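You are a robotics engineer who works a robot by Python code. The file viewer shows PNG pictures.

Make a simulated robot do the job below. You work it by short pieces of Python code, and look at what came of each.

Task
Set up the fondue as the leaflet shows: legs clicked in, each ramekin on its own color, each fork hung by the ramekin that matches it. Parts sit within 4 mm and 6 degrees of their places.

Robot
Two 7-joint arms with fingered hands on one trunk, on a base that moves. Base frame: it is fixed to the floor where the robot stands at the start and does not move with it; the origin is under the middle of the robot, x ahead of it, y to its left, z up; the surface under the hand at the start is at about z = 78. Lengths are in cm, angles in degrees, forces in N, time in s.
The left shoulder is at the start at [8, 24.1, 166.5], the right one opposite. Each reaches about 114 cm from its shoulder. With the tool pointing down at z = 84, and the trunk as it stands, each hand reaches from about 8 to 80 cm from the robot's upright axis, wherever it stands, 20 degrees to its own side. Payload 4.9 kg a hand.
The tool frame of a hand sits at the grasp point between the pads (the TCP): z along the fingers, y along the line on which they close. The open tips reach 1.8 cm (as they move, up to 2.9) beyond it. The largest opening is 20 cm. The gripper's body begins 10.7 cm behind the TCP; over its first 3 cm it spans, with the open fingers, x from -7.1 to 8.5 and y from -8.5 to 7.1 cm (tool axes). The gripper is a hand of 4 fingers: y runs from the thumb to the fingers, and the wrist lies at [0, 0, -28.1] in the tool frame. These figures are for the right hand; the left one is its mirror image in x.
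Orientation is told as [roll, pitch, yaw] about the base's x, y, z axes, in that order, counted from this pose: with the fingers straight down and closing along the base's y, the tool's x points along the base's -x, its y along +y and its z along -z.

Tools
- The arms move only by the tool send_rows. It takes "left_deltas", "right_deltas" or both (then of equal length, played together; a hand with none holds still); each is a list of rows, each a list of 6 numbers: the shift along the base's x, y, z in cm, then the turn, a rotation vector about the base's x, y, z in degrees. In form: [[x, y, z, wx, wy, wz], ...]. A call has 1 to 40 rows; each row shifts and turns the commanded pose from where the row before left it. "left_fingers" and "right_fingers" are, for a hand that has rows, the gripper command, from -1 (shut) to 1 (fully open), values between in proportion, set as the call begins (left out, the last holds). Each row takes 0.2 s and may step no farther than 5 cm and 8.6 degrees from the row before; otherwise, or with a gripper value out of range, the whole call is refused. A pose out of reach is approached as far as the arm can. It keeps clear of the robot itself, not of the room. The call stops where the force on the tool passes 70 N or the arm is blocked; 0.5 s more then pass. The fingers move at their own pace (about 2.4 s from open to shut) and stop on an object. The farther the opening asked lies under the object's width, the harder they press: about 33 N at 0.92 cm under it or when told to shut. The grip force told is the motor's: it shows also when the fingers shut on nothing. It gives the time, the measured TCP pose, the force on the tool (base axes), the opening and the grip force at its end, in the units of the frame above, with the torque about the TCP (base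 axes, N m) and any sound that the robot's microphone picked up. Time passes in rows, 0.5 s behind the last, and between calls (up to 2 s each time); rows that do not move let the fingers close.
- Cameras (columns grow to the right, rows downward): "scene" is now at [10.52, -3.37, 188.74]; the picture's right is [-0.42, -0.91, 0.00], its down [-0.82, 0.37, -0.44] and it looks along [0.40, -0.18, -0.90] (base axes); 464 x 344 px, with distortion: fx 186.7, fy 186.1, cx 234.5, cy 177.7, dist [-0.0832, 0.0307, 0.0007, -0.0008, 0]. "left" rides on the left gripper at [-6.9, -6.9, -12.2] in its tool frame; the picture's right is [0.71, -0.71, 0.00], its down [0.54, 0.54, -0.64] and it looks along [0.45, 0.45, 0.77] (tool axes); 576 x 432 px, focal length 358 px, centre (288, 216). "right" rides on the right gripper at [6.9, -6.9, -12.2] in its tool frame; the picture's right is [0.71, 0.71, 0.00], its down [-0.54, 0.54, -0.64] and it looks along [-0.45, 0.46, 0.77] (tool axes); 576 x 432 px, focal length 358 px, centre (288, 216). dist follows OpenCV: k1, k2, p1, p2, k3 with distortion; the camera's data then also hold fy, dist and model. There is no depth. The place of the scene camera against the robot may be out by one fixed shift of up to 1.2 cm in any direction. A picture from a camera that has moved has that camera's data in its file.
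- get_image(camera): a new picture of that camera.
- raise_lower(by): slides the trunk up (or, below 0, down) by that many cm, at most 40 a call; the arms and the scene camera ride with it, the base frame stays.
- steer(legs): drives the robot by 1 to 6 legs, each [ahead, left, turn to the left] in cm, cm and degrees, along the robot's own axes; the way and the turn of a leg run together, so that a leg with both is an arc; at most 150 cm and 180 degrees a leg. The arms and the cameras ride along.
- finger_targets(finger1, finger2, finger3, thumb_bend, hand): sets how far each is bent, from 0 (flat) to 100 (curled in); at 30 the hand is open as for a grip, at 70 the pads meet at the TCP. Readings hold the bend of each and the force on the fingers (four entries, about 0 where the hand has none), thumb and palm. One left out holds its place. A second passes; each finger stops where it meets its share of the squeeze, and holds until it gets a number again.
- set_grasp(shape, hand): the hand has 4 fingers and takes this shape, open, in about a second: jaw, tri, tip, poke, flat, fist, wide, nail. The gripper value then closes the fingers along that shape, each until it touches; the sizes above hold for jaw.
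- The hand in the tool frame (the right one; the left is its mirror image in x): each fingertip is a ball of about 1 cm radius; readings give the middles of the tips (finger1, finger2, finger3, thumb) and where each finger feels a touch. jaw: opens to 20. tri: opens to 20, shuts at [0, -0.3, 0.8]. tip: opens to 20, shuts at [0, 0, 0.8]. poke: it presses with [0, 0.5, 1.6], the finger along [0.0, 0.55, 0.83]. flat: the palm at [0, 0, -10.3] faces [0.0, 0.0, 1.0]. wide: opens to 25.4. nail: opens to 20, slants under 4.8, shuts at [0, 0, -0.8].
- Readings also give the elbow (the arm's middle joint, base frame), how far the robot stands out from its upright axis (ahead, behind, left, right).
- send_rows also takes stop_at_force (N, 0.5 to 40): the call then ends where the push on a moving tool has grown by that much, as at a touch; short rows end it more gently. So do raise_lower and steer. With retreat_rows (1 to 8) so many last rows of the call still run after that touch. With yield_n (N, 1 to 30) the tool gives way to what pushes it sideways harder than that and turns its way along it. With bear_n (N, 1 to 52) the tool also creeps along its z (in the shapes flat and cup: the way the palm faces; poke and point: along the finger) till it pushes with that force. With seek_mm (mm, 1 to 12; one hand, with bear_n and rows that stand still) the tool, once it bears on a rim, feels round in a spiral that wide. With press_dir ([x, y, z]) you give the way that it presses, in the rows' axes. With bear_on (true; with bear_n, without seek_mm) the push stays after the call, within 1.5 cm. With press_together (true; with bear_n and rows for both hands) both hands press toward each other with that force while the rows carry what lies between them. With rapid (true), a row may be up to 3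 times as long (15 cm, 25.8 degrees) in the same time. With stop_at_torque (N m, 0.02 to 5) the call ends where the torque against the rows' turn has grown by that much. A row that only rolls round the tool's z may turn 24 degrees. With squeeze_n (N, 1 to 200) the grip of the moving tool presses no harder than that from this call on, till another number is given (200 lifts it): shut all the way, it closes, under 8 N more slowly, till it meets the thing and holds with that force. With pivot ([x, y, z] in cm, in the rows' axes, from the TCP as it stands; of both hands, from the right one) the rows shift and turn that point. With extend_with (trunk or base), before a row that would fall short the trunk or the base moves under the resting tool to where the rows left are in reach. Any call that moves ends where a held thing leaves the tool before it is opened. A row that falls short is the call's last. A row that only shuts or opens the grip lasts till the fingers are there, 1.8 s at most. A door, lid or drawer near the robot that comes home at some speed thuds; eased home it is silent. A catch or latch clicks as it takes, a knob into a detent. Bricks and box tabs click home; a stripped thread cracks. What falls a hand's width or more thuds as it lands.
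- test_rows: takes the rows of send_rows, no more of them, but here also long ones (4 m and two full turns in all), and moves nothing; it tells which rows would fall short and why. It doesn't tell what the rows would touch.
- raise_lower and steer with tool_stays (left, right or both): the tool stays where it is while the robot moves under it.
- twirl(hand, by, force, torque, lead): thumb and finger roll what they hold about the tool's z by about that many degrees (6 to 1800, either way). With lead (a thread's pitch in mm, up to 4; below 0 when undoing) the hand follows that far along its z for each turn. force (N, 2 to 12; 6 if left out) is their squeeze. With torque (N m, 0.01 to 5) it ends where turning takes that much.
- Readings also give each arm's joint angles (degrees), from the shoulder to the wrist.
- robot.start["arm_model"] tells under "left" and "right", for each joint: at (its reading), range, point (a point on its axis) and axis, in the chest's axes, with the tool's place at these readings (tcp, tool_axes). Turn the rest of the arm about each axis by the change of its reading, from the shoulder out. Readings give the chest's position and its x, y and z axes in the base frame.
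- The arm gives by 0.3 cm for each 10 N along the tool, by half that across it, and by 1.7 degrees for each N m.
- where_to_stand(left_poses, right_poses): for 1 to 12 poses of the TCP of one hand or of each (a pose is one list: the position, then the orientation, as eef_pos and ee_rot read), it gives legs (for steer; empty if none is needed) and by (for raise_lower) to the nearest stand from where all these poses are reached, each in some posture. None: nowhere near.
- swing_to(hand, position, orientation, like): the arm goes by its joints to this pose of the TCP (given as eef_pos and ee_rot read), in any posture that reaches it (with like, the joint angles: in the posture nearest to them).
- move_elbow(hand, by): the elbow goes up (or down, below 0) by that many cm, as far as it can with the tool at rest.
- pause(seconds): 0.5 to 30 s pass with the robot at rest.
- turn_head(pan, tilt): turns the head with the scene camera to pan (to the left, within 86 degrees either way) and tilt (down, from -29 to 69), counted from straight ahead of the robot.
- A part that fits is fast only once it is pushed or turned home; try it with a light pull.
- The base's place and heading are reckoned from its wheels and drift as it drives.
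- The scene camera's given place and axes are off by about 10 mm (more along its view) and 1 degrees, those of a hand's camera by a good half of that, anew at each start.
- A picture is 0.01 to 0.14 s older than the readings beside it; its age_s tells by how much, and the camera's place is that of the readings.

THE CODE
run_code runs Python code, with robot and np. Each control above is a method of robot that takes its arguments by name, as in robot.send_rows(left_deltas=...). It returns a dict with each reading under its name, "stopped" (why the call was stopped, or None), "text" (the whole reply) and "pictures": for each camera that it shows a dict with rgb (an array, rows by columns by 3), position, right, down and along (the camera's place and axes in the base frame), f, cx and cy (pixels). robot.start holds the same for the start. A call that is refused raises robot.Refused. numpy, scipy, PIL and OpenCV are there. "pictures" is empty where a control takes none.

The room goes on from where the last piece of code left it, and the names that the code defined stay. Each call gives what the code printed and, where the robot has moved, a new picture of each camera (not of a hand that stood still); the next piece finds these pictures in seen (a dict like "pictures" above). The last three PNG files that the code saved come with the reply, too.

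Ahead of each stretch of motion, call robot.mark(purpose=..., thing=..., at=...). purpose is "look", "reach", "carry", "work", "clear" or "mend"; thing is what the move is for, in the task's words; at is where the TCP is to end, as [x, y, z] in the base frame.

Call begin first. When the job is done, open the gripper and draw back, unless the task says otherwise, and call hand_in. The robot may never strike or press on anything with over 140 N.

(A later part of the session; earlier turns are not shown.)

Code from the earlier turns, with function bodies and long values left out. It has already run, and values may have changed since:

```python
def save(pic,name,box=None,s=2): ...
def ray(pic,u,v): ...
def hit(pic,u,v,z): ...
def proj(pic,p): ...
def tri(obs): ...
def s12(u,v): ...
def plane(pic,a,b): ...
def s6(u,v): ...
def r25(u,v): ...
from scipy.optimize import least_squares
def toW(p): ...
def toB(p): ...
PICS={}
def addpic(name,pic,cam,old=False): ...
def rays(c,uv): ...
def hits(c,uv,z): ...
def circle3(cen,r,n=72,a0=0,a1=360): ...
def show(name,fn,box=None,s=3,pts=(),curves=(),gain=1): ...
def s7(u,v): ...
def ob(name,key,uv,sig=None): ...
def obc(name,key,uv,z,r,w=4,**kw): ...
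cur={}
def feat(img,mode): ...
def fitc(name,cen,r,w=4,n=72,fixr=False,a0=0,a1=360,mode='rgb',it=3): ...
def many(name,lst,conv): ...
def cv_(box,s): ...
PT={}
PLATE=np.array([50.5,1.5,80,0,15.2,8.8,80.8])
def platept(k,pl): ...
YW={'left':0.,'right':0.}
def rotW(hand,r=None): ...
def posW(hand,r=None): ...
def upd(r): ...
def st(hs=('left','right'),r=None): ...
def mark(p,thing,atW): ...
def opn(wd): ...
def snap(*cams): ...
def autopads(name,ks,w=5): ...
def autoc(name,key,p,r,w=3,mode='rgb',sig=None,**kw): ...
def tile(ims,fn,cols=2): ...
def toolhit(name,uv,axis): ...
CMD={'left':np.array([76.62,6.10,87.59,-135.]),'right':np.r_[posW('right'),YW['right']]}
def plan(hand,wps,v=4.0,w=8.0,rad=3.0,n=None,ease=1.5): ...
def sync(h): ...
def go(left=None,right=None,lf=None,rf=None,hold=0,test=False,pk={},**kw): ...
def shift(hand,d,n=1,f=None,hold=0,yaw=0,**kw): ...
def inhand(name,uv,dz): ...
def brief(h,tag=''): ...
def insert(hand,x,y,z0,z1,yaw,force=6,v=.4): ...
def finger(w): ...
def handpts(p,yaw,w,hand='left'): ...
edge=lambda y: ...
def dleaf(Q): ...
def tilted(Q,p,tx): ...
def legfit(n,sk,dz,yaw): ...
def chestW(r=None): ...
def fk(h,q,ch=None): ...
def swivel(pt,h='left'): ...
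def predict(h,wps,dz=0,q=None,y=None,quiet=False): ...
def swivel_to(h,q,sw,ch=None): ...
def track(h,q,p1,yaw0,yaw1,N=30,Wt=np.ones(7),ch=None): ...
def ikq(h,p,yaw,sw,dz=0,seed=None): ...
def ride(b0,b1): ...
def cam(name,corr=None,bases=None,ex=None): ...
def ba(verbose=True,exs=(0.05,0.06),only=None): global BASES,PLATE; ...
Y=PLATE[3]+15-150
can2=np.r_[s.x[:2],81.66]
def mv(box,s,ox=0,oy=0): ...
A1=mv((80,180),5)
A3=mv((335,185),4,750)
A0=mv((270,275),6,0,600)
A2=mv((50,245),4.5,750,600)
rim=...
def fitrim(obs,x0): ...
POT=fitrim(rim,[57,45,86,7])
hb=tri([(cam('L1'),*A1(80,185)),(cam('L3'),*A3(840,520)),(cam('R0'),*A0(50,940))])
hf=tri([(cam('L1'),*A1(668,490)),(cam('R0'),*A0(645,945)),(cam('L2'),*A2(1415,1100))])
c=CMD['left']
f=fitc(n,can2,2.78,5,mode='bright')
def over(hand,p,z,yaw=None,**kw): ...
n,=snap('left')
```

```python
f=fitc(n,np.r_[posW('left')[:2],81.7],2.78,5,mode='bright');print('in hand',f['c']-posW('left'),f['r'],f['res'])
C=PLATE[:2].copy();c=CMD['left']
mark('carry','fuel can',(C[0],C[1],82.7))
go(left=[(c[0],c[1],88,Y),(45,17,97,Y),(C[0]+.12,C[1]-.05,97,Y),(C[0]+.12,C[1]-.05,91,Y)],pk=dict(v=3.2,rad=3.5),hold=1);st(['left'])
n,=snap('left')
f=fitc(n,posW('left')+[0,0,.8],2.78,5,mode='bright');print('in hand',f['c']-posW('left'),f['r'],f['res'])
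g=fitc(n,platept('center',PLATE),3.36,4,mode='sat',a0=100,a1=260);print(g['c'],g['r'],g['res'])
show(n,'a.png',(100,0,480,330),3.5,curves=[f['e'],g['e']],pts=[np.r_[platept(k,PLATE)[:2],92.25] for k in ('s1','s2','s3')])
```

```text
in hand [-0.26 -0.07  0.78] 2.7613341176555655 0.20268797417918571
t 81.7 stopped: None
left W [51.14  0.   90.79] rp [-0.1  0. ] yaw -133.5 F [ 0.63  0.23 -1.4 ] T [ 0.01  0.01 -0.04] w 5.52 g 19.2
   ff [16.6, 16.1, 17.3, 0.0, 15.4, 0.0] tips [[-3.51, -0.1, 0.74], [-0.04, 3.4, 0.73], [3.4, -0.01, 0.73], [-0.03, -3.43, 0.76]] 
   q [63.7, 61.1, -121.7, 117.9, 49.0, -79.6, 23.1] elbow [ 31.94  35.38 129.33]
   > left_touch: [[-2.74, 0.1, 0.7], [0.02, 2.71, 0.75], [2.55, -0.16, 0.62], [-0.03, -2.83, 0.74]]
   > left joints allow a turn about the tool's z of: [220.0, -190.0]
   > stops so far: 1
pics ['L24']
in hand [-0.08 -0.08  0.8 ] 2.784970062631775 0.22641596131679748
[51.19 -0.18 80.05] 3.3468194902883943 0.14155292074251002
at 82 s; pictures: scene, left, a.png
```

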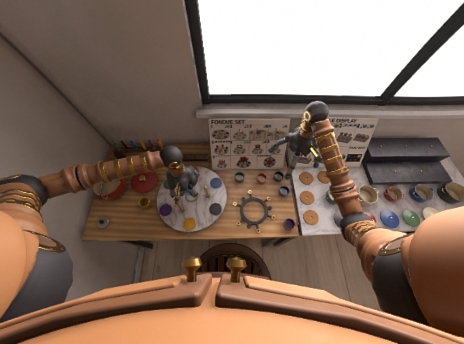

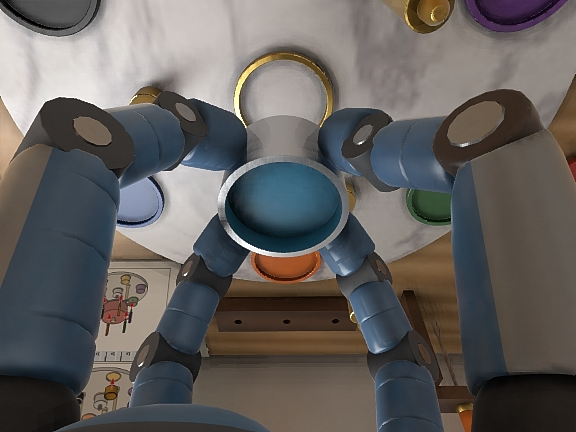

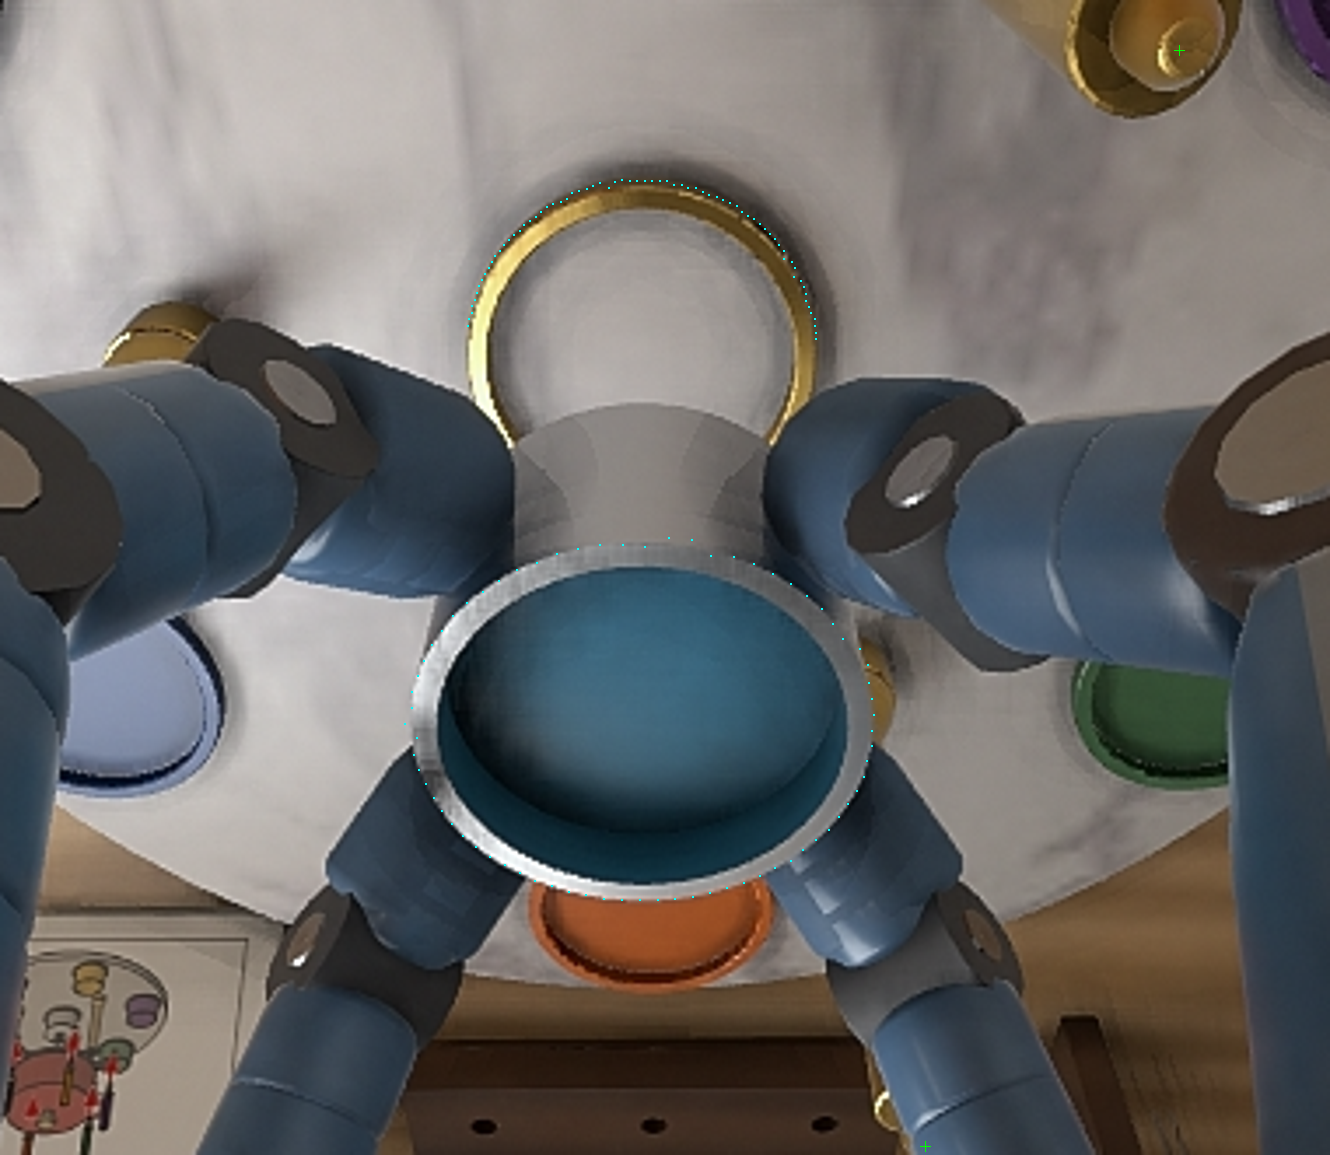

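```python
ob(n,'center',g['uv'],.6);ob(n,'tipC',cv_((100,0),3.5)(1187,48),1.5)
c=CMD['left'].copy();x,y=c[0]+.13,c[1]-.10
go(left=[(x,y,89.5,Y),(x,y,84.3,Y)],pk=dict(v=1.6,rad=.5));brief('left')
p=posW('left');x+=(51.26-p[0])*.7;y+=(-.1-p[1])*.7
r=insert('left',x,y,83.6,82.0,Y,force=4,v=.4)
n,=snap('left')
show(n,'a.png',(180,60,390,280),5,curves=[circle3(platept('center',PLATE),3.36)])
```

```text
t 83.7 [51.29 -0.3  84.25] F [-0.16  0.42 -1.7 ] w 5.52 elbowY 33.6  []
insert t 85.7 [51.36  0.02 82.79] F [-0.19 -0.64 -0.3 ] w 5.51 elbowY 33.3 stopped in row 7 (left hand): the force on the tool changed by as much []
pics ['L25']
at 86 s; pictures: scene, left, a.png
```

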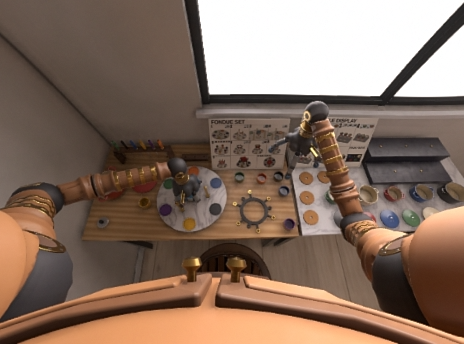

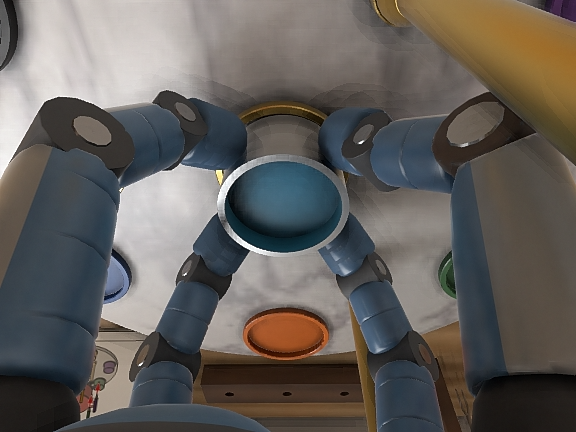

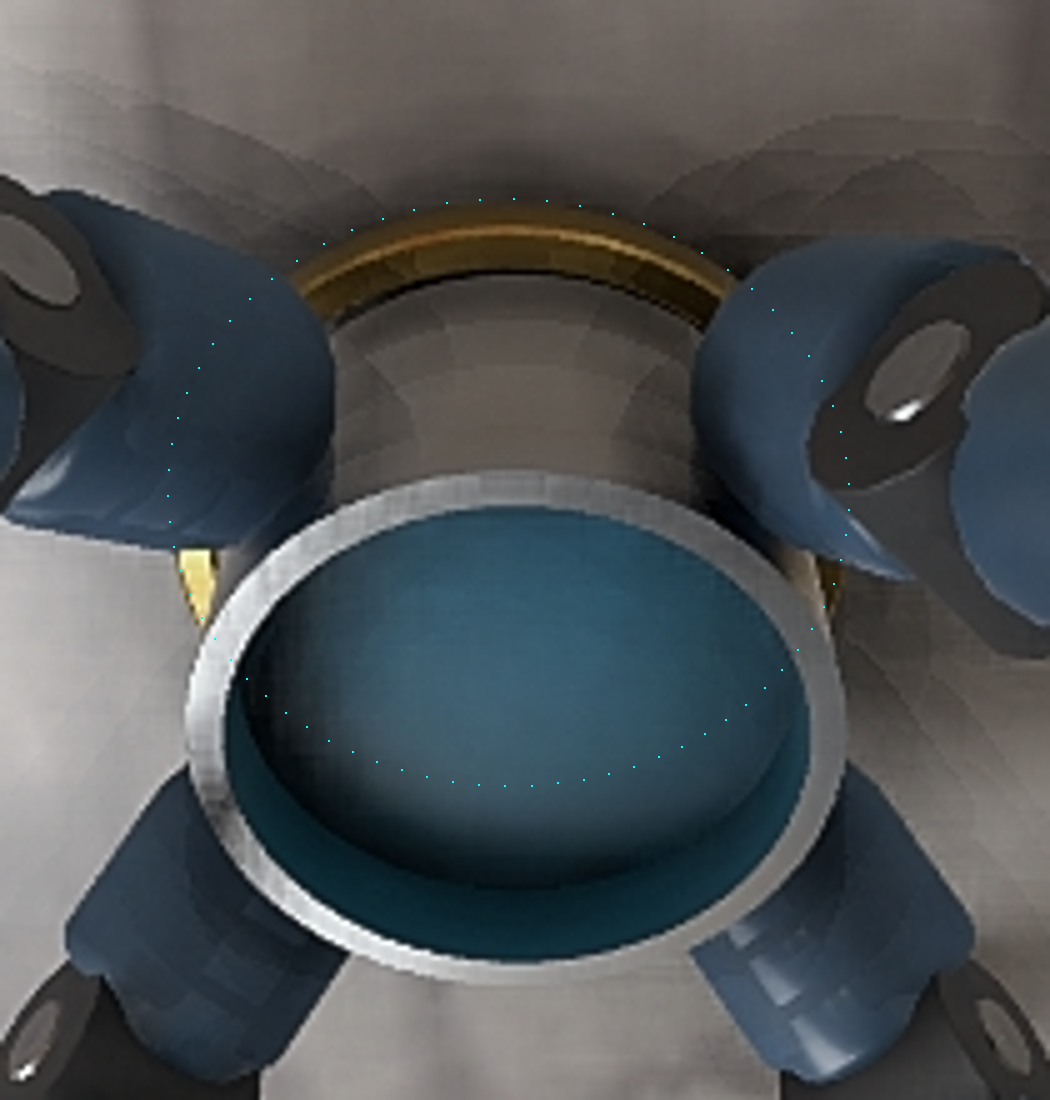

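```python
c=CMD['left'].copy();ck=PT['capknob']
mark('clear','fuel can',(c[0],c[1],96))
shift('left',[0,0,0],1,f=opn(6.6))
go(left=[(c[0],c[1],96,Y)],pk=dict(v=3));brief('left')
n,=snap('left');nCan=n
q=predict('left',[(45,17,96,Y),(ck[0],ck[1],86,Y),(ck[0],ck[1],81,Y)])
mark('reach','cap of the fuel can',(ck[0],ck[1],81))
go(left=[(45,17,96,Y),(ck[0]+.1,ck[1]-.15,85.5,Y)],lf=opn(3.2),pk=dict(v=3.2,rad=8));st(['left'])
n,=snap('left')
show(n,'a.png',(190,50,390,230),6,pts=[ck],gain=1.3)
```

```text
t 88.9 [51.49 -0.01 95.88] F [ 0.   -0.14  0.1 ] w 6.61 elbowY 36.4  []
pics ['L26']
[  45.     17.     96.   -133.39] elbow [ 17.68  45.38 138.72] maxY 45.4 sw 94 q [  86.   75. -126.  127.   55.  -73.    8.]
[  36.22   45.93   86.   -133.39] elbow [  5.68  46.57 142.99] maxY 46.8 sw 118 q [ 102.   81. -135.   99.   70.  -48.  -35.]
[  36.22   45.93   81.   -133.39] elbow [  6.93  45.71 139.25] maxY 46.5 sw 117 q [ 100.   76. -137.   92.   68.  -46.  -36.]
t 93.0 stopped: None
left W [36.32 46.15 85.31] rp [ 0.1 -0.1] yaw -133.4 F [0.57 0.02 0.2 ] T [ 0.01  0.05 -0.02] w 3.23 g 0.0
   ff [0.1, 0.0, 0.0, 0.0, 0.0, 0.0] tips [[-2.52, -0.1, 0.73], [-0.02, 2.61, 0.85], [2.61, -0.02, 0.82], [0.04, -2.55, 0.82]] 
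   q [101.5, 80.4, -135.0, 97.5, 69.8, -47.8, -35.5] elbow [  5.95  46.35 142.57]
   > left joints allow a turn about the tool's z of: [140.0, -210.0]
   > stops so far: 1
pics ['L27']
at 93 s; pictures: scene, left, a.png
```

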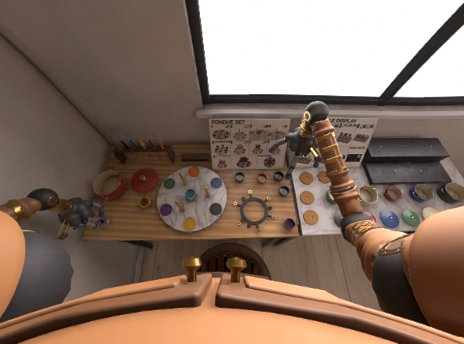

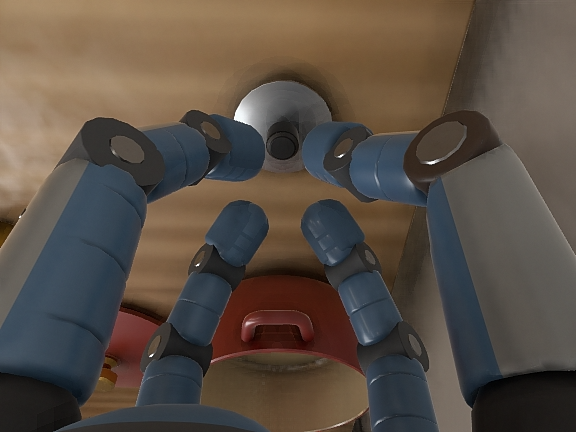

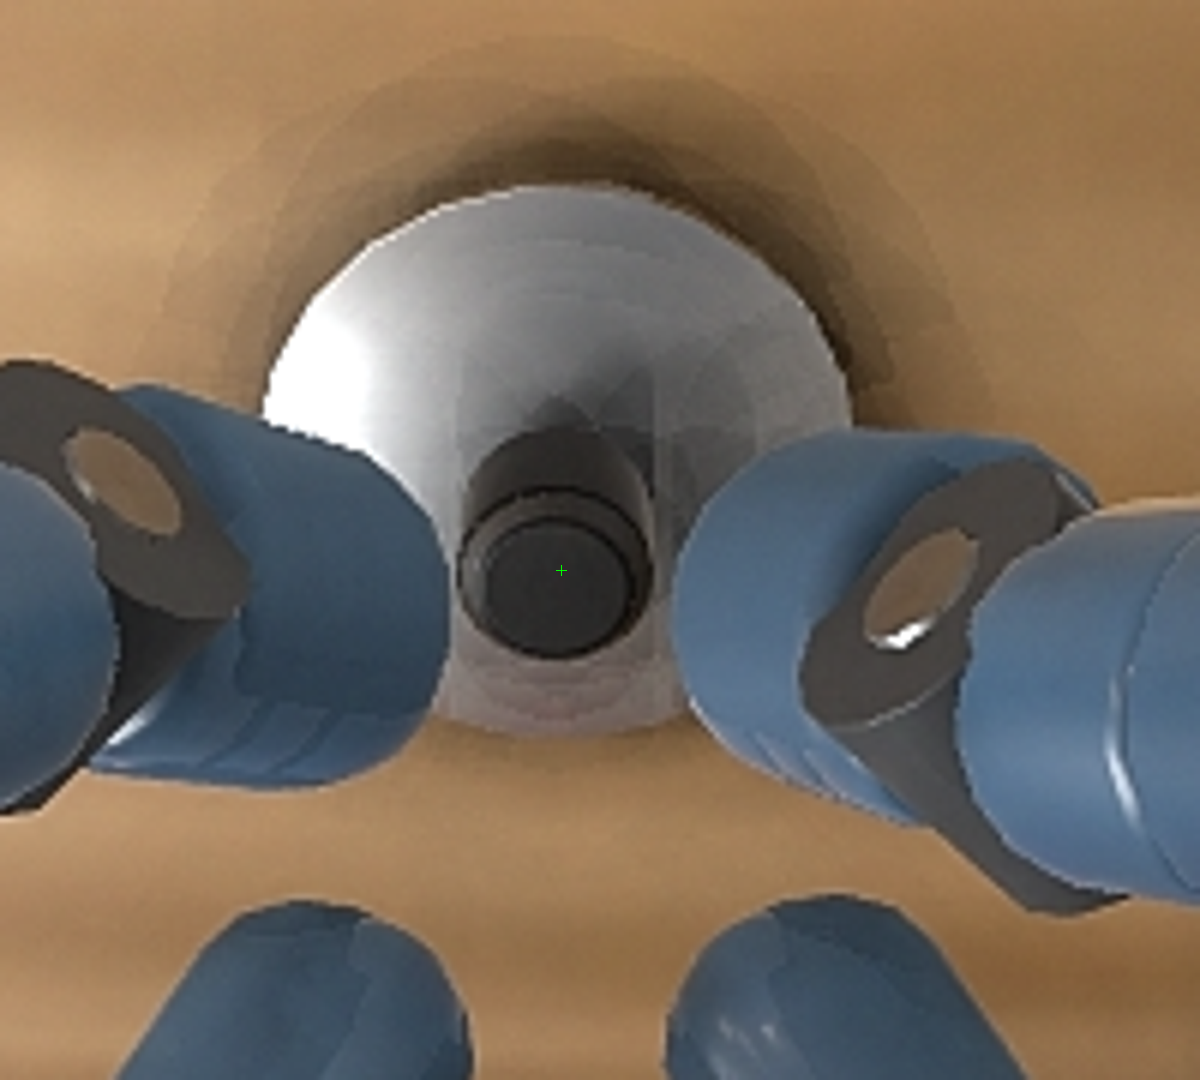

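```python
a=cv_((190,50),6);b=cv_((330,100),6);c3=cv_((40,20),3)
disc={n:[a(*p) for p in [(266,400),(310,300),(400,222),(480,193),(560,185),(660,196),(760,252),(830,345),(850,420),(560,737),(640,728),(480,727)]],
'L20':[b(*p) for p in [(1470,268),(1370,350),(1295,450),(1264,560),(1280,635),(1340,690),(1440,711)]],
'L2':[c3(*p) for p in [(587,975),(605,955),(640,948),(675,956),(694,977),(675,1000),(605,1000)]]}
DC=fitrim(disc,[36.2,45.9,78.7,2.9])
def zat(name,uv,xy):
    c=cam(name);v=rays(c,uv)[0];o=c['position'];t=((np.array(xy)-o[:2])@v[:2])/(v[:2]@v[:2]);return o+v*t
print('top',zat(n,a(555,588),DC[:2]),'cyl top',zat(n,a(555,571),DC[:2]),'base',zat(n,a(555,428),DC[:2]-[.87,0]))
print(zat('L2',c3(637,1007),DC[:2]))
f=fitc(nCan,np.r_[C,83.55],2.78,4,mode='rgb');print('can',f['c'],f['r'],f['res'])
show(nCan,'a.png',(190,20,390,180),6,curves=[f['e'],circle3(platept('center',PLATE),3.36)])
```

```text
[36.18 45.92 78.87  2.9 ] 0.06002488964640766
top [36.18 45.88 80.94] cyl top [36.18 45.87 80.63] base [35.31 45.85 79.55]
[36.22 45.95 80.53]
can [51.04 -0.14 83.55] 2.6228054214133665 0.5046325773077678
at 93 s; pictures: a.png
```

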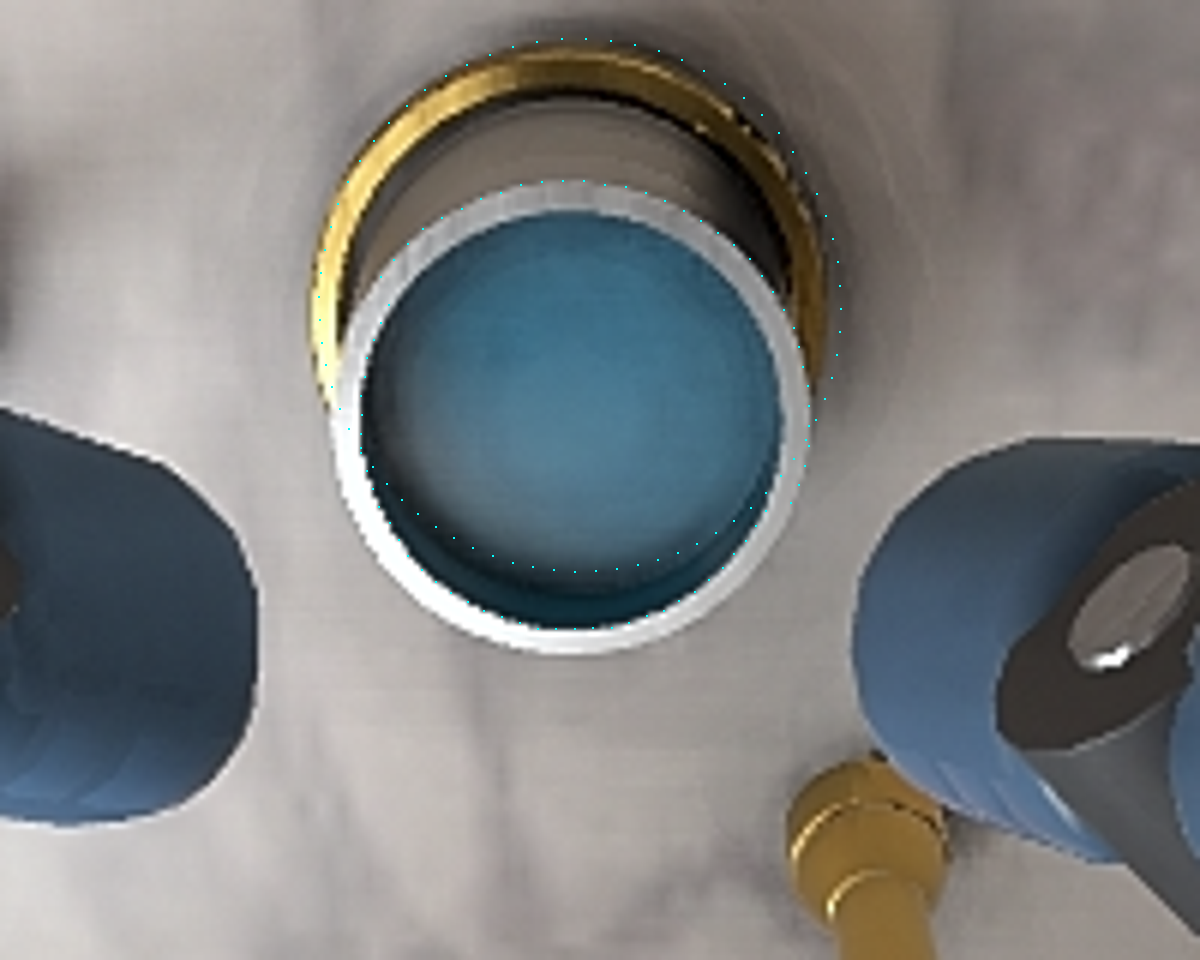

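```python
off=CMD['left'][:3]-posW('left');x,y=36.2+off[0],45.9+off[1];print(off)
go(left=[(x,y,82.0,Y)],lf=opn(2.8),pk=dict(v=1.8));brief('left')
r=insert('left',x,y,81.6,80.3,Y,force=2.5,v=.3)
shift('left',[0,0,.05],1,f=opn(1.2),hold=2);st(['left'])
n,=snap('left')
show(n,'a.png',(190,80,390,260),5,gain=1.5)
```

```text
[-0.   -0.37  0.19]
 t 94.1 [36.1  45.79 81.73] F [-0.33 -0.65 -0.1 ] w 2.8 elbowY 45.8  []
insert t 95.9 [36.24 45.8  80.92] F [-0.2  -0.36  1.7 ] w 2.81 elbowY 45.5 stopped in row 6 (left hand): the force on the tool changed by as much []
t 97.2 stopped: None
left W [36.23 45.73 80.97] rp [0. 0.] yaw -133.4 F [-0.26 -0.58  0.2 ] T [-0.04 -0.02 -0.02] w 1.67 g 12.7
   ff [9.7, 13.2, 10.7, 0.1, 11.9, 0.0] tips [[-1.5, -0.02, 0.6], [-0.02, 1.58, 0.69], [1.62, 0.06, 0.71], [0.09, -1.64, 0.67]] 
   q [100.1, 76.4, -136.9, 92.6, 68.0, -45.6, -35.9] elbow [  7.04  45.5  138.81]
   > left_mean force: [0.38, -0.21, 0.33]
   > left_touch: [[-0.82, 0.05, 0.58], [0.17, 0.85, 0.79], [0.87, -0.12, 0.68], [-0.09, -0.85, 0.82]]
   > right_mean force: [0.06, 0.21, -0.19]
   > left joints allow a turn about the tool's z of: [140.0, -210.0]
   > stops so far: 1
pics ['L28']
at 97 s; pictures: scene, left, a.png
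```

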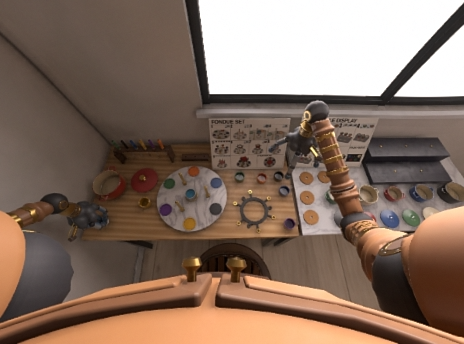

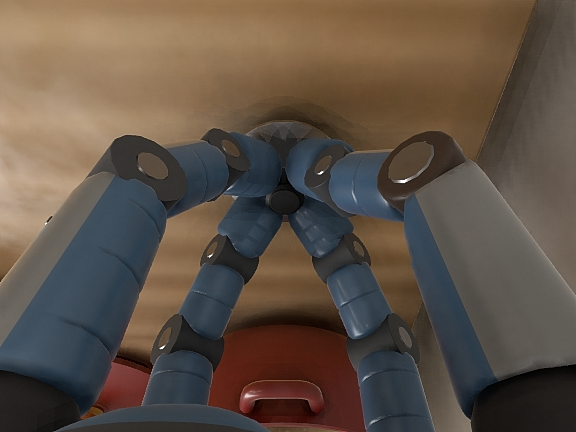

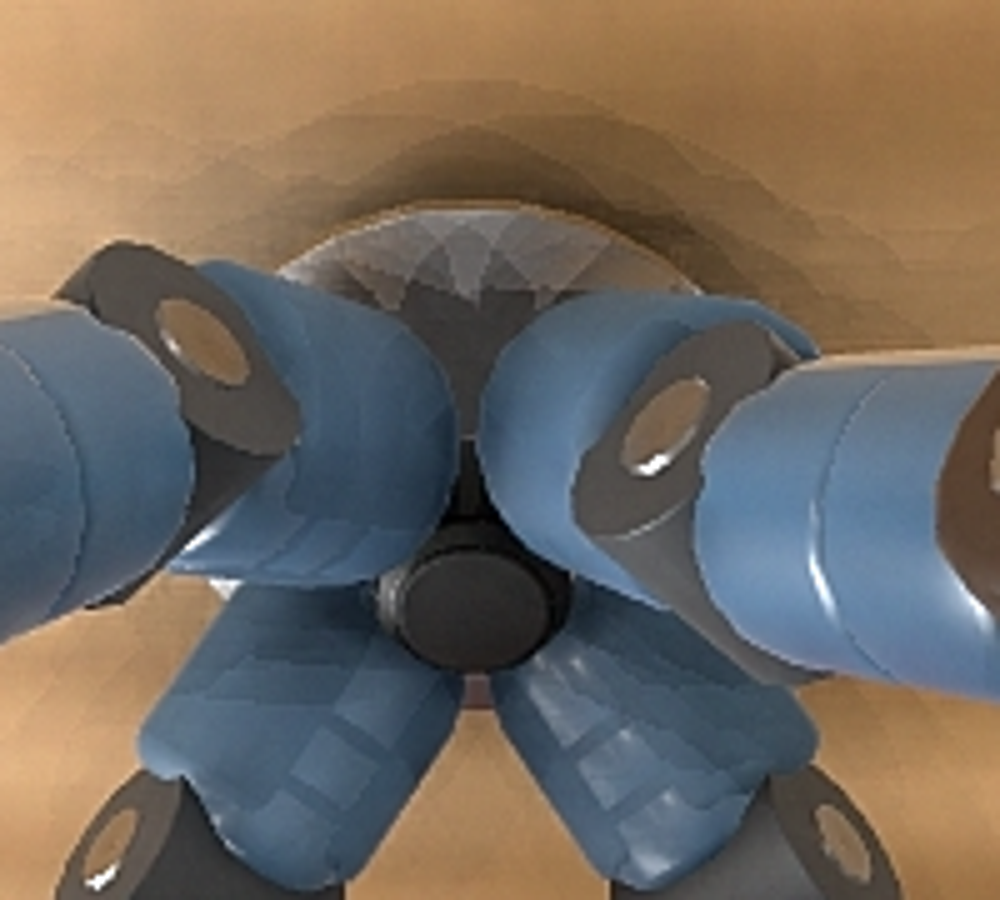

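```python
c=CMD['left'].copy()
mark('carry','cap of the fuel can',(C[0],C[1],86))
go(left=[(c[0],c[1],88,Y),(44,18,97,Y),(C[0]+.15,C[1]-.1,97,Y),(C[0]+.15,C[1]-.1,89.5,Y)],pk=dict(v=3.2,rad=3.5),hold=1);st(['left'])
n,=snap('left')
f=fitc(n,np.r_[C,83.55],2.78,4,mode='rgb',a0=130,a1=230,fixr=True);print('can',f['c'],f['res'])
g=fitc(n,posW('left')+[0,0,78.8-80.97],2.9,4,mode='rgb',a0=140,a1=220,fixr=True);print('cap',g['c'],g['res'])
show(n,'a.png',(190,50,390,230),6,curves=[f['e'],g['e']],gain=1.2)
```

```text
t 102.1 stopped: None
left W [51.18 -0.23 89.42] rp [0. 0.] yaw -133.5 F [-0.68  1.18 -0.7 ] T [0.   0.   0.02] w 1.72 g 13.3
   ff [8.9, 11.7, 10.3, 0.0, 12.6, 0.0] tips [[-1.5, -0.02, 0.6], [-0.02, 1.58, 0.69], [1.62, 0.06, 0.71], [0.09, -1.64, 0.67]] 
   q [63.2, 60.6, -122.5, 116.6, 48.4, -78.4, 23.1] elbow [ 31.96  35.32 128.8 ]
   > left_touch: [[-0.86, -0.08, 0.69], [0.02, 0.84, 0.68], [0.95, -0.15, 0.7], [-0.13, -0.93, 0.66]]
   > left joints allow a turn about the tool's z of: [220.0, -190.0]
   > stops so far: 1
pics ['L29']
can [51.34 -0.25 83.55] 0.5625846540767999
cap [51.27 -0.22 87.25] 0.21638355552040464
at 102 s; pictures: scene, left, a.png
```

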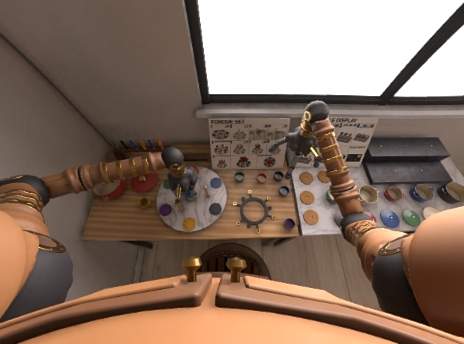

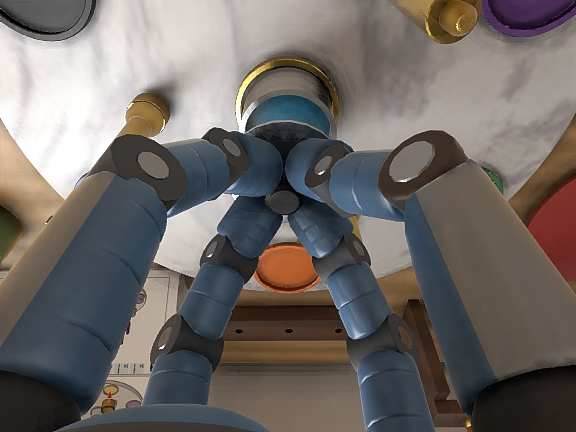

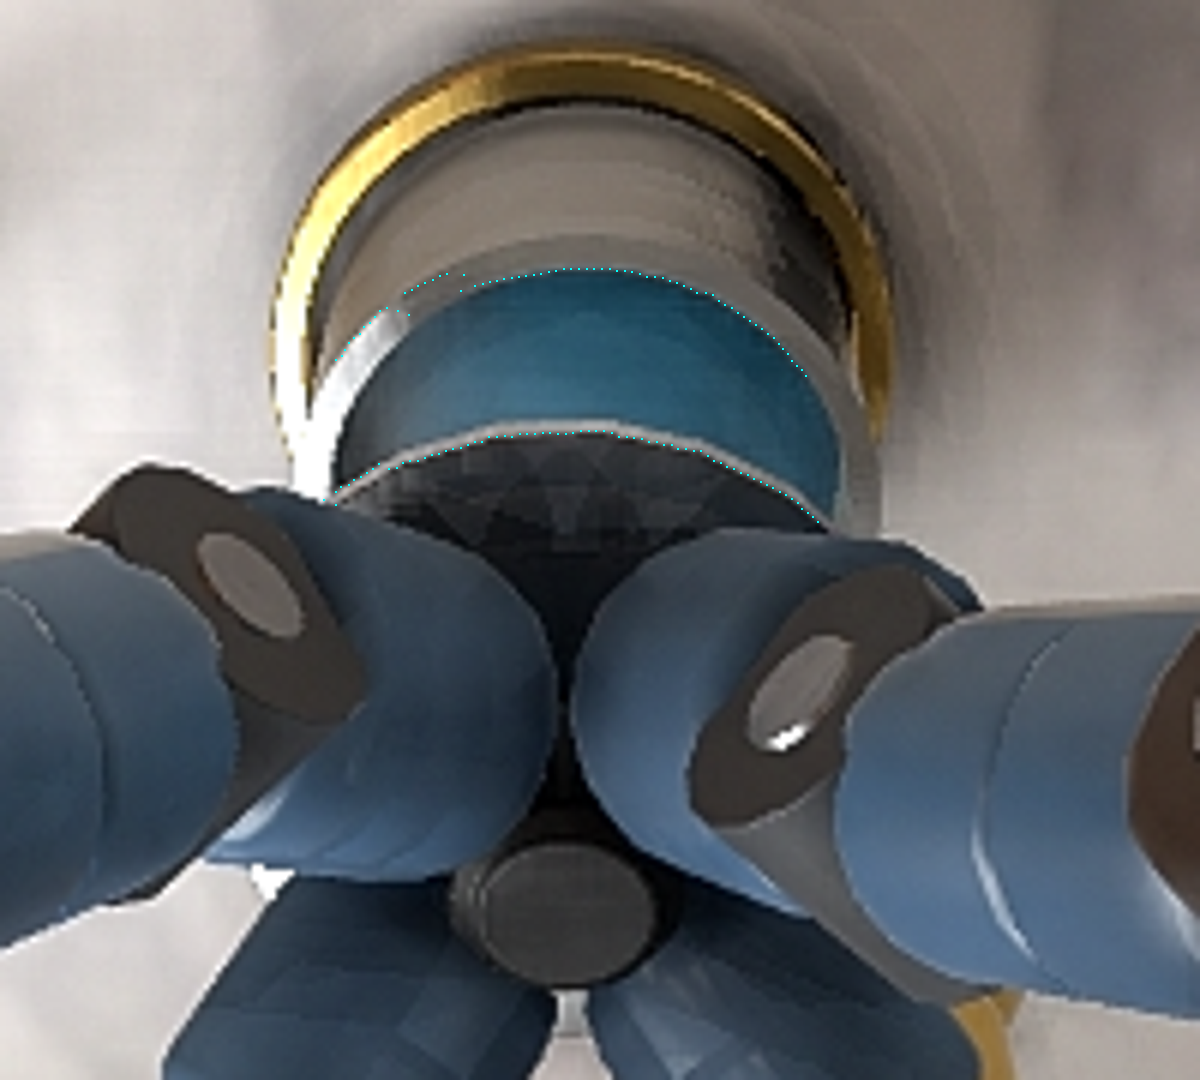

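```python
a=cv_((190,50),6)
def fitpts(name,uvs,z,r=None,x0=None):
    X=hits(cam(name),np.array(uvs),z)[:,:2];m=X.mean(0) if x0 is None else x0
    s=least_squares(lambda x:np.linalg.norm(X-x[:2],axis=1)-(r or x[2]),[m[0],m[1],r or 2]);return s.x,np.abs(s.fun).max()
cx,e=fitpts(n,[a(*p) for p in [(333,470),(368,378),(450,302),(590,268),(700,290),(790,355),(838,470)]],83.55,x0=C);print(cx,e)
d=cx[:2]-np.array([51.21,-.23]);print(d)
c=CMD['left'];x,y=c[0]+d[0],c[1]+d[1]
r=insert('left',x,y,87.3,85.2,Y,force=3,v=.45)
n,=snap('left');show(n,'a.png',(190,50,390,230),6,gain=1.2)
```

```text
[50.98 -0.06  2.4 ] 0.020629780743540493
[-0.23  0.17]
insert t 105.0 [50.84  0.03 85.61] F [ 0.23 -0.49 -0.4 ] w 1.72 elbowY 34.3 stopped in row 12 (left hand): the force on the tool changed by as muc []
pics ['L30']
at 105 s; pictures: scene, left, a.png
```

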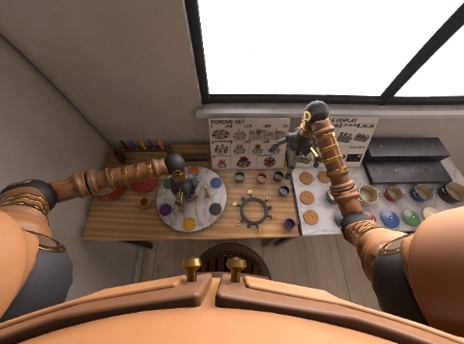

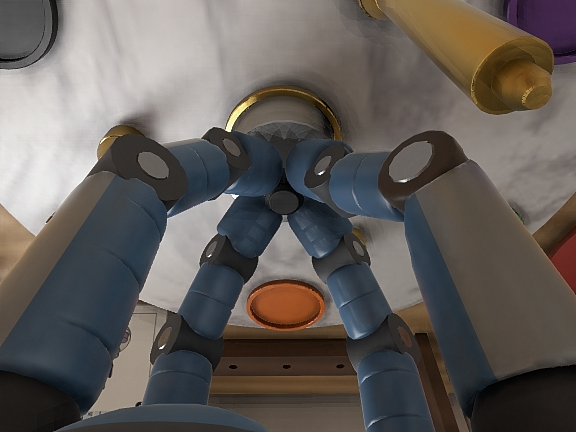

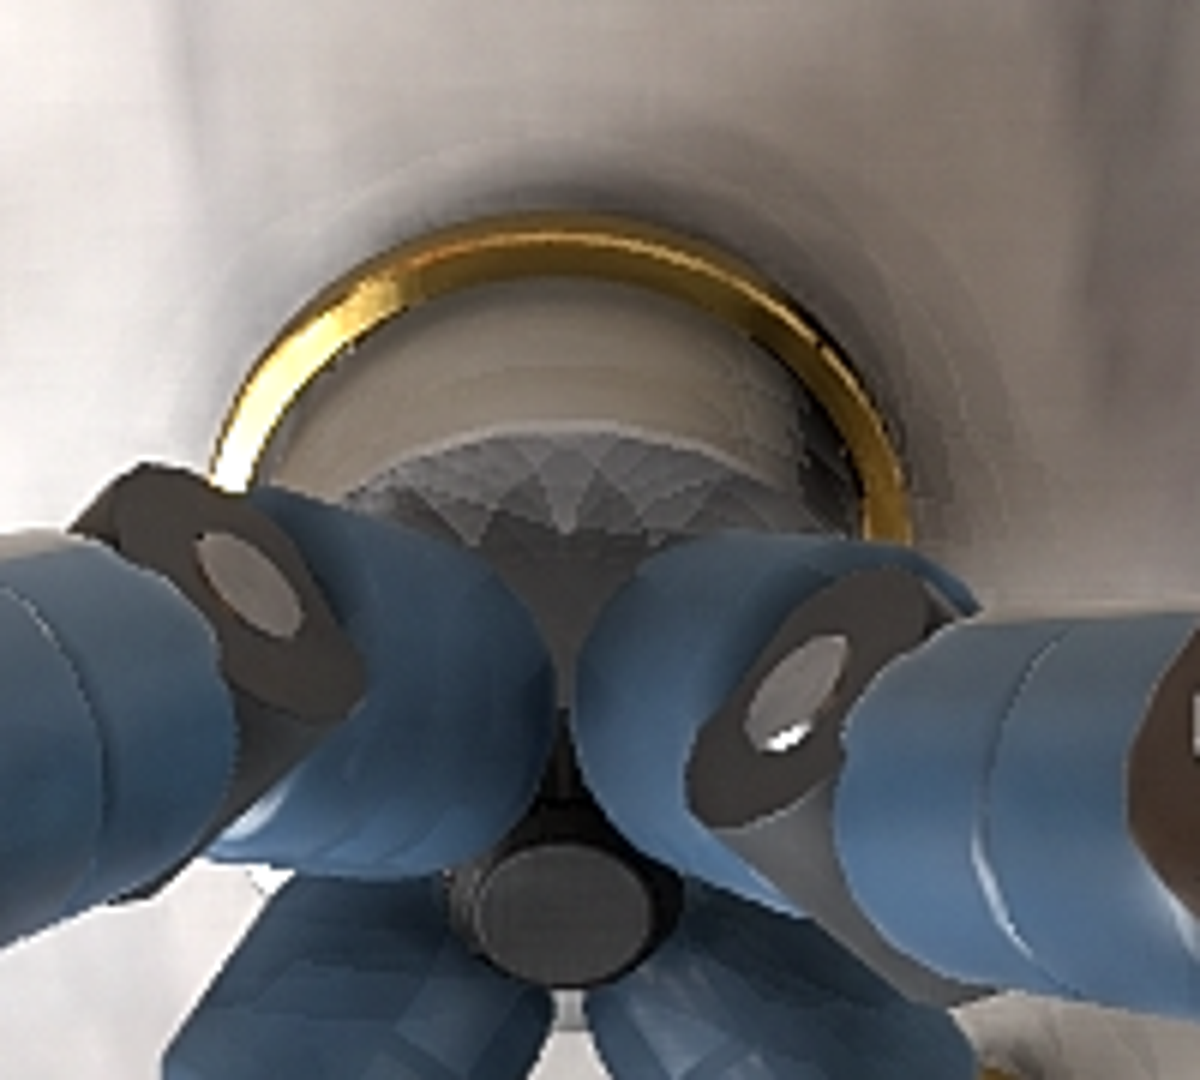

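```python
shift('left',[.2,-.12,0],1)
c=CMD['left'].copy();yr=PT['yram']
mark('clear','cap of the fuel can',(c[0],c[1],96))
shift('left',[0,0,0],1,f=opn(3.2))
go(left=[(c[0],c[1],95,Y)],pk=dict(v=3));brief('left')
nCap,=snap('left')
mark('reach','yellow ramekin',(yr[0],yr[1],81.2))
go(left=[(50,8,96,Y),(yr[0]+.1,yr[1]-.1,95,-125),(yr[0]+.1,yr[1]-.1,86.5,-125)],lf=opn(7.6),pk=dict(v=3.2,rad=5));st(['left'])
n,=snap('left')
f=fitc(n,yr,2.45,4);print(f['c'],f['r'],f['res'])
tile([show(nCap,None,(190,20,390,200),3.5,curves=[circle3(np.r_[C,83.7],2.9)]),show(n,None,(190,50,390,230),3.5,curves=[f['e']],pts=[yr],gain=1.2)],'a.png')
```

```text
t 108.2 [51.01  0.05 95.07] F [-0.26 -0.72  0.3 ] w 3.23 elbowY 36.6  []
pics ['L31']
t 110.9 stopped: None
left W [46.91 24.59 86.36] rp [ 0.1 -0.3] yaw -125.1 F [-0.17  0.7   0.4 ] T [ 0.01 -0.01 -0.03] w 7.53 g 0.1
   ff [0.0, 0.0, 0.0, 0.1, 0.0, 0.0] tips [[-4.82, -0.03, 0.8], [0.02, 4.78, 0.79], [4.86, 0.01, 0.83], [0.05, -4.63, 0.74]] 
   q [89.2, 69.6, -128.9, 110.6, 54.0, -64.5, 2.1] elbow [ 15.6   43.87 134.23]
   > left joints allow a turn about the tool's z of: [190.0, -190.0]
   > stops so far: 1
pics ['L32']
[46.71 24.76 81.58] 2.478277054457146 0.1385245616976361
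at 111 s; pictures: scene, left, a.png
```

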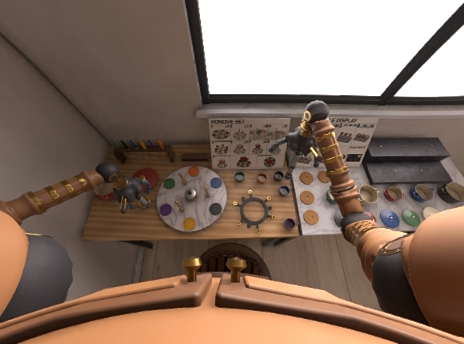

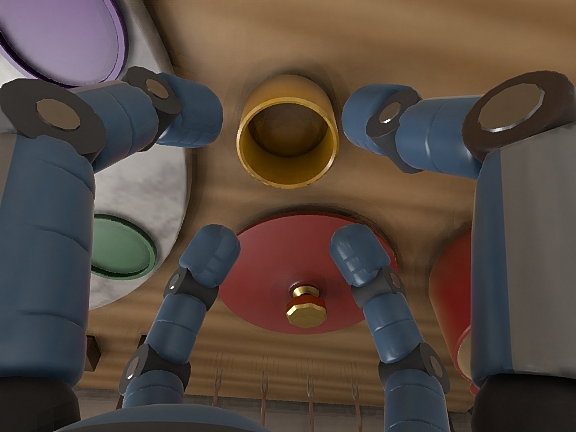

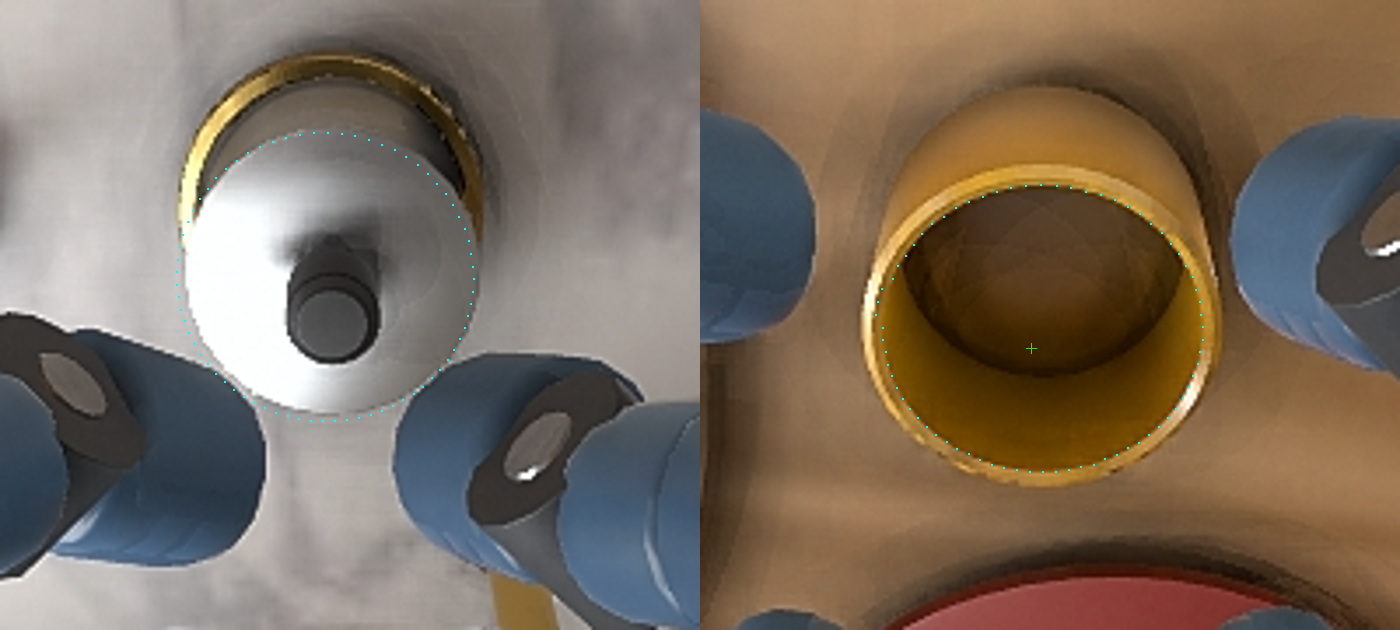

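```python
ob(n,'yram',f['uv'],.5)
over('left',[46.78,24.76],81.1,pk=dict(v=2));brief('left')
shift('left',[0,0,0],1,f=opn(5.0),hold=2);st(['left']);zg=posW('left')[2]
yp=platept('yellow',PLATE);Yy=-103.2
q=predict('left',[(46.8,24.7,93,-125),(36,10,93,-110),(yp[0],yp[1],93,Yy),(yp[0],yp[1],83,Yy)])
go(left=[(46.8,24.7,93,-125),(36,10,93,-110),(yp[0],yp[1],93,Yy),(yp[0],yp[1],83,Yy)],test=True)
```

```text
t 112.2 [46.58 24.95 81.04] F [-0.84 -0.17  0.9 ] w 7.53 elbowY 42.5  []
t 113.7 stopped: None
left W [46.55 24.93 81.06] rp [ 0.1 -0.2] yaw -125.1 F [ 0.45 -0.83  0.1 ] T [ 0.01 -0.02 -0.01] w 5.38 g 16.6
   ff [15.6, 16.0, 15.3, 0.1, 15.8, 0.1] tips [[-3.36, -0.02, 0.68], [-0.03, 3.44, 0.74], [3.48, 0.06, 0.73], [0.06, -3.31, 0.65]] 
   q [88.4, 65.4, -131.3, 103.9, 51.3, -60.9, 0.3] elbow [ 16.06  42.55 131.48]
   > left_mean force: [0.17, -0.25, -0.07]
   > left_touch: [[-2.76, -0.14, 0.72], [-0.11, 2.82, 0.67], [2.68, 0.19, 0.76], [0.07, -2.7, 0.68]]
   > right_mean force: [0.06, -0.16, 0.18]
   > left joints allow a turn about the tool's z of: [190.0, -190.0]
   > stops so far: 1
[  46.8   24.7   93.  -125. ] elbow [ 15.11  45.81 137.9 ] maxY 45.8 sw 96 q [  90.   74. -125.  118.   58.  -69.    4.]
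[  36   10   93 -110] elbow [ 11.13  42.24 129.83] maxY 45.7 sw 80 q [  95.   64. -137.  136.   38.  -82.   36.]
[  35.98   -0.58   93.   -103.2 ] elbow [ 15.54  35.72 121.46] maxY 41.9 sw 58 q [  88.   50. -137.  136.   32.  -94.   50.]
[  35.98   -0.58   83.   -103.2 ] elbow [ 15.06  34.32 120.02] maxY 35.7 sw 60 q [  88.   48. -144.  124.   26.  -83.   48.]
14 every row is in reach
at 114 s; pictures: scene, left
```

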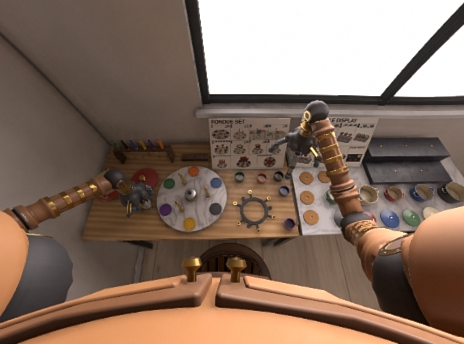

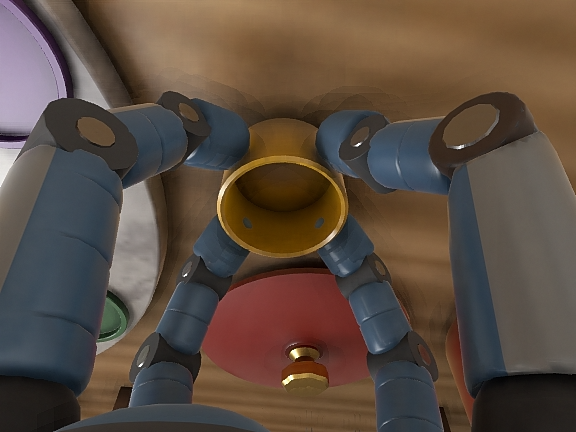

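```python
c=CMD['left'].copy()
mark('carry','yellow ramekin',(yp[0],yp[1],83))
go(left=[(c[0],c[1],92,-125),(36,11,93,-110),(yp[0]+.1,yp[1]-.05,93,Yy),(yp[0]+.1,yp[1]-.05,88.5,Yy)],pk=dict(v=3.0,rad=4),hold=1);brief('left')
def padcheck(hand,k,dzr):
    n,=snap(hand);d=PICS[n];a=YW[hand]+(-45 if hand=='left' else -135)
    g=fitc(n,platept(k,PLATE),3.32,5,mode='dark' if k=='black' else 'sat',a0=a-75,a1=a+75,fixr=True)
    f=fitc(n,d['tcp']+[0,0,dzr],2.47,4)
    print('pad',g['c'],g['c'][:2]-platept(k,PLATE)[:2],round(g['res'],2),'rim',f['c']-d['tcp'],round(f['r'],2),round(f['res'],2),'off',(g['c']-f['c'])[:2],'pad-tcp',(g['c']-d['tcp'])[:2])
    show(n,'a.png',(170,20,410,290),4,curves=[f['e'],g['e']],gain=1.2);return n,g,f
n,g,f=padcheck('left','yellow',.45)
```

```text
t 117.5 [35.87 -0.55 88.58] F [ 0.86 -0.25 -1.1 ] w 5.37 elbowY 35.8  []
pics ['L33']
pad [36.03 -0.62 80.05] [ 0.05 -0.04] 0.15 rim [0.08 0.02 0.45] 2.5 0.24 off [ 0.07 -0.09] pad-tcp [ 0.16 -0.07]
at 118 s; pictures: scene, left, a.png
```

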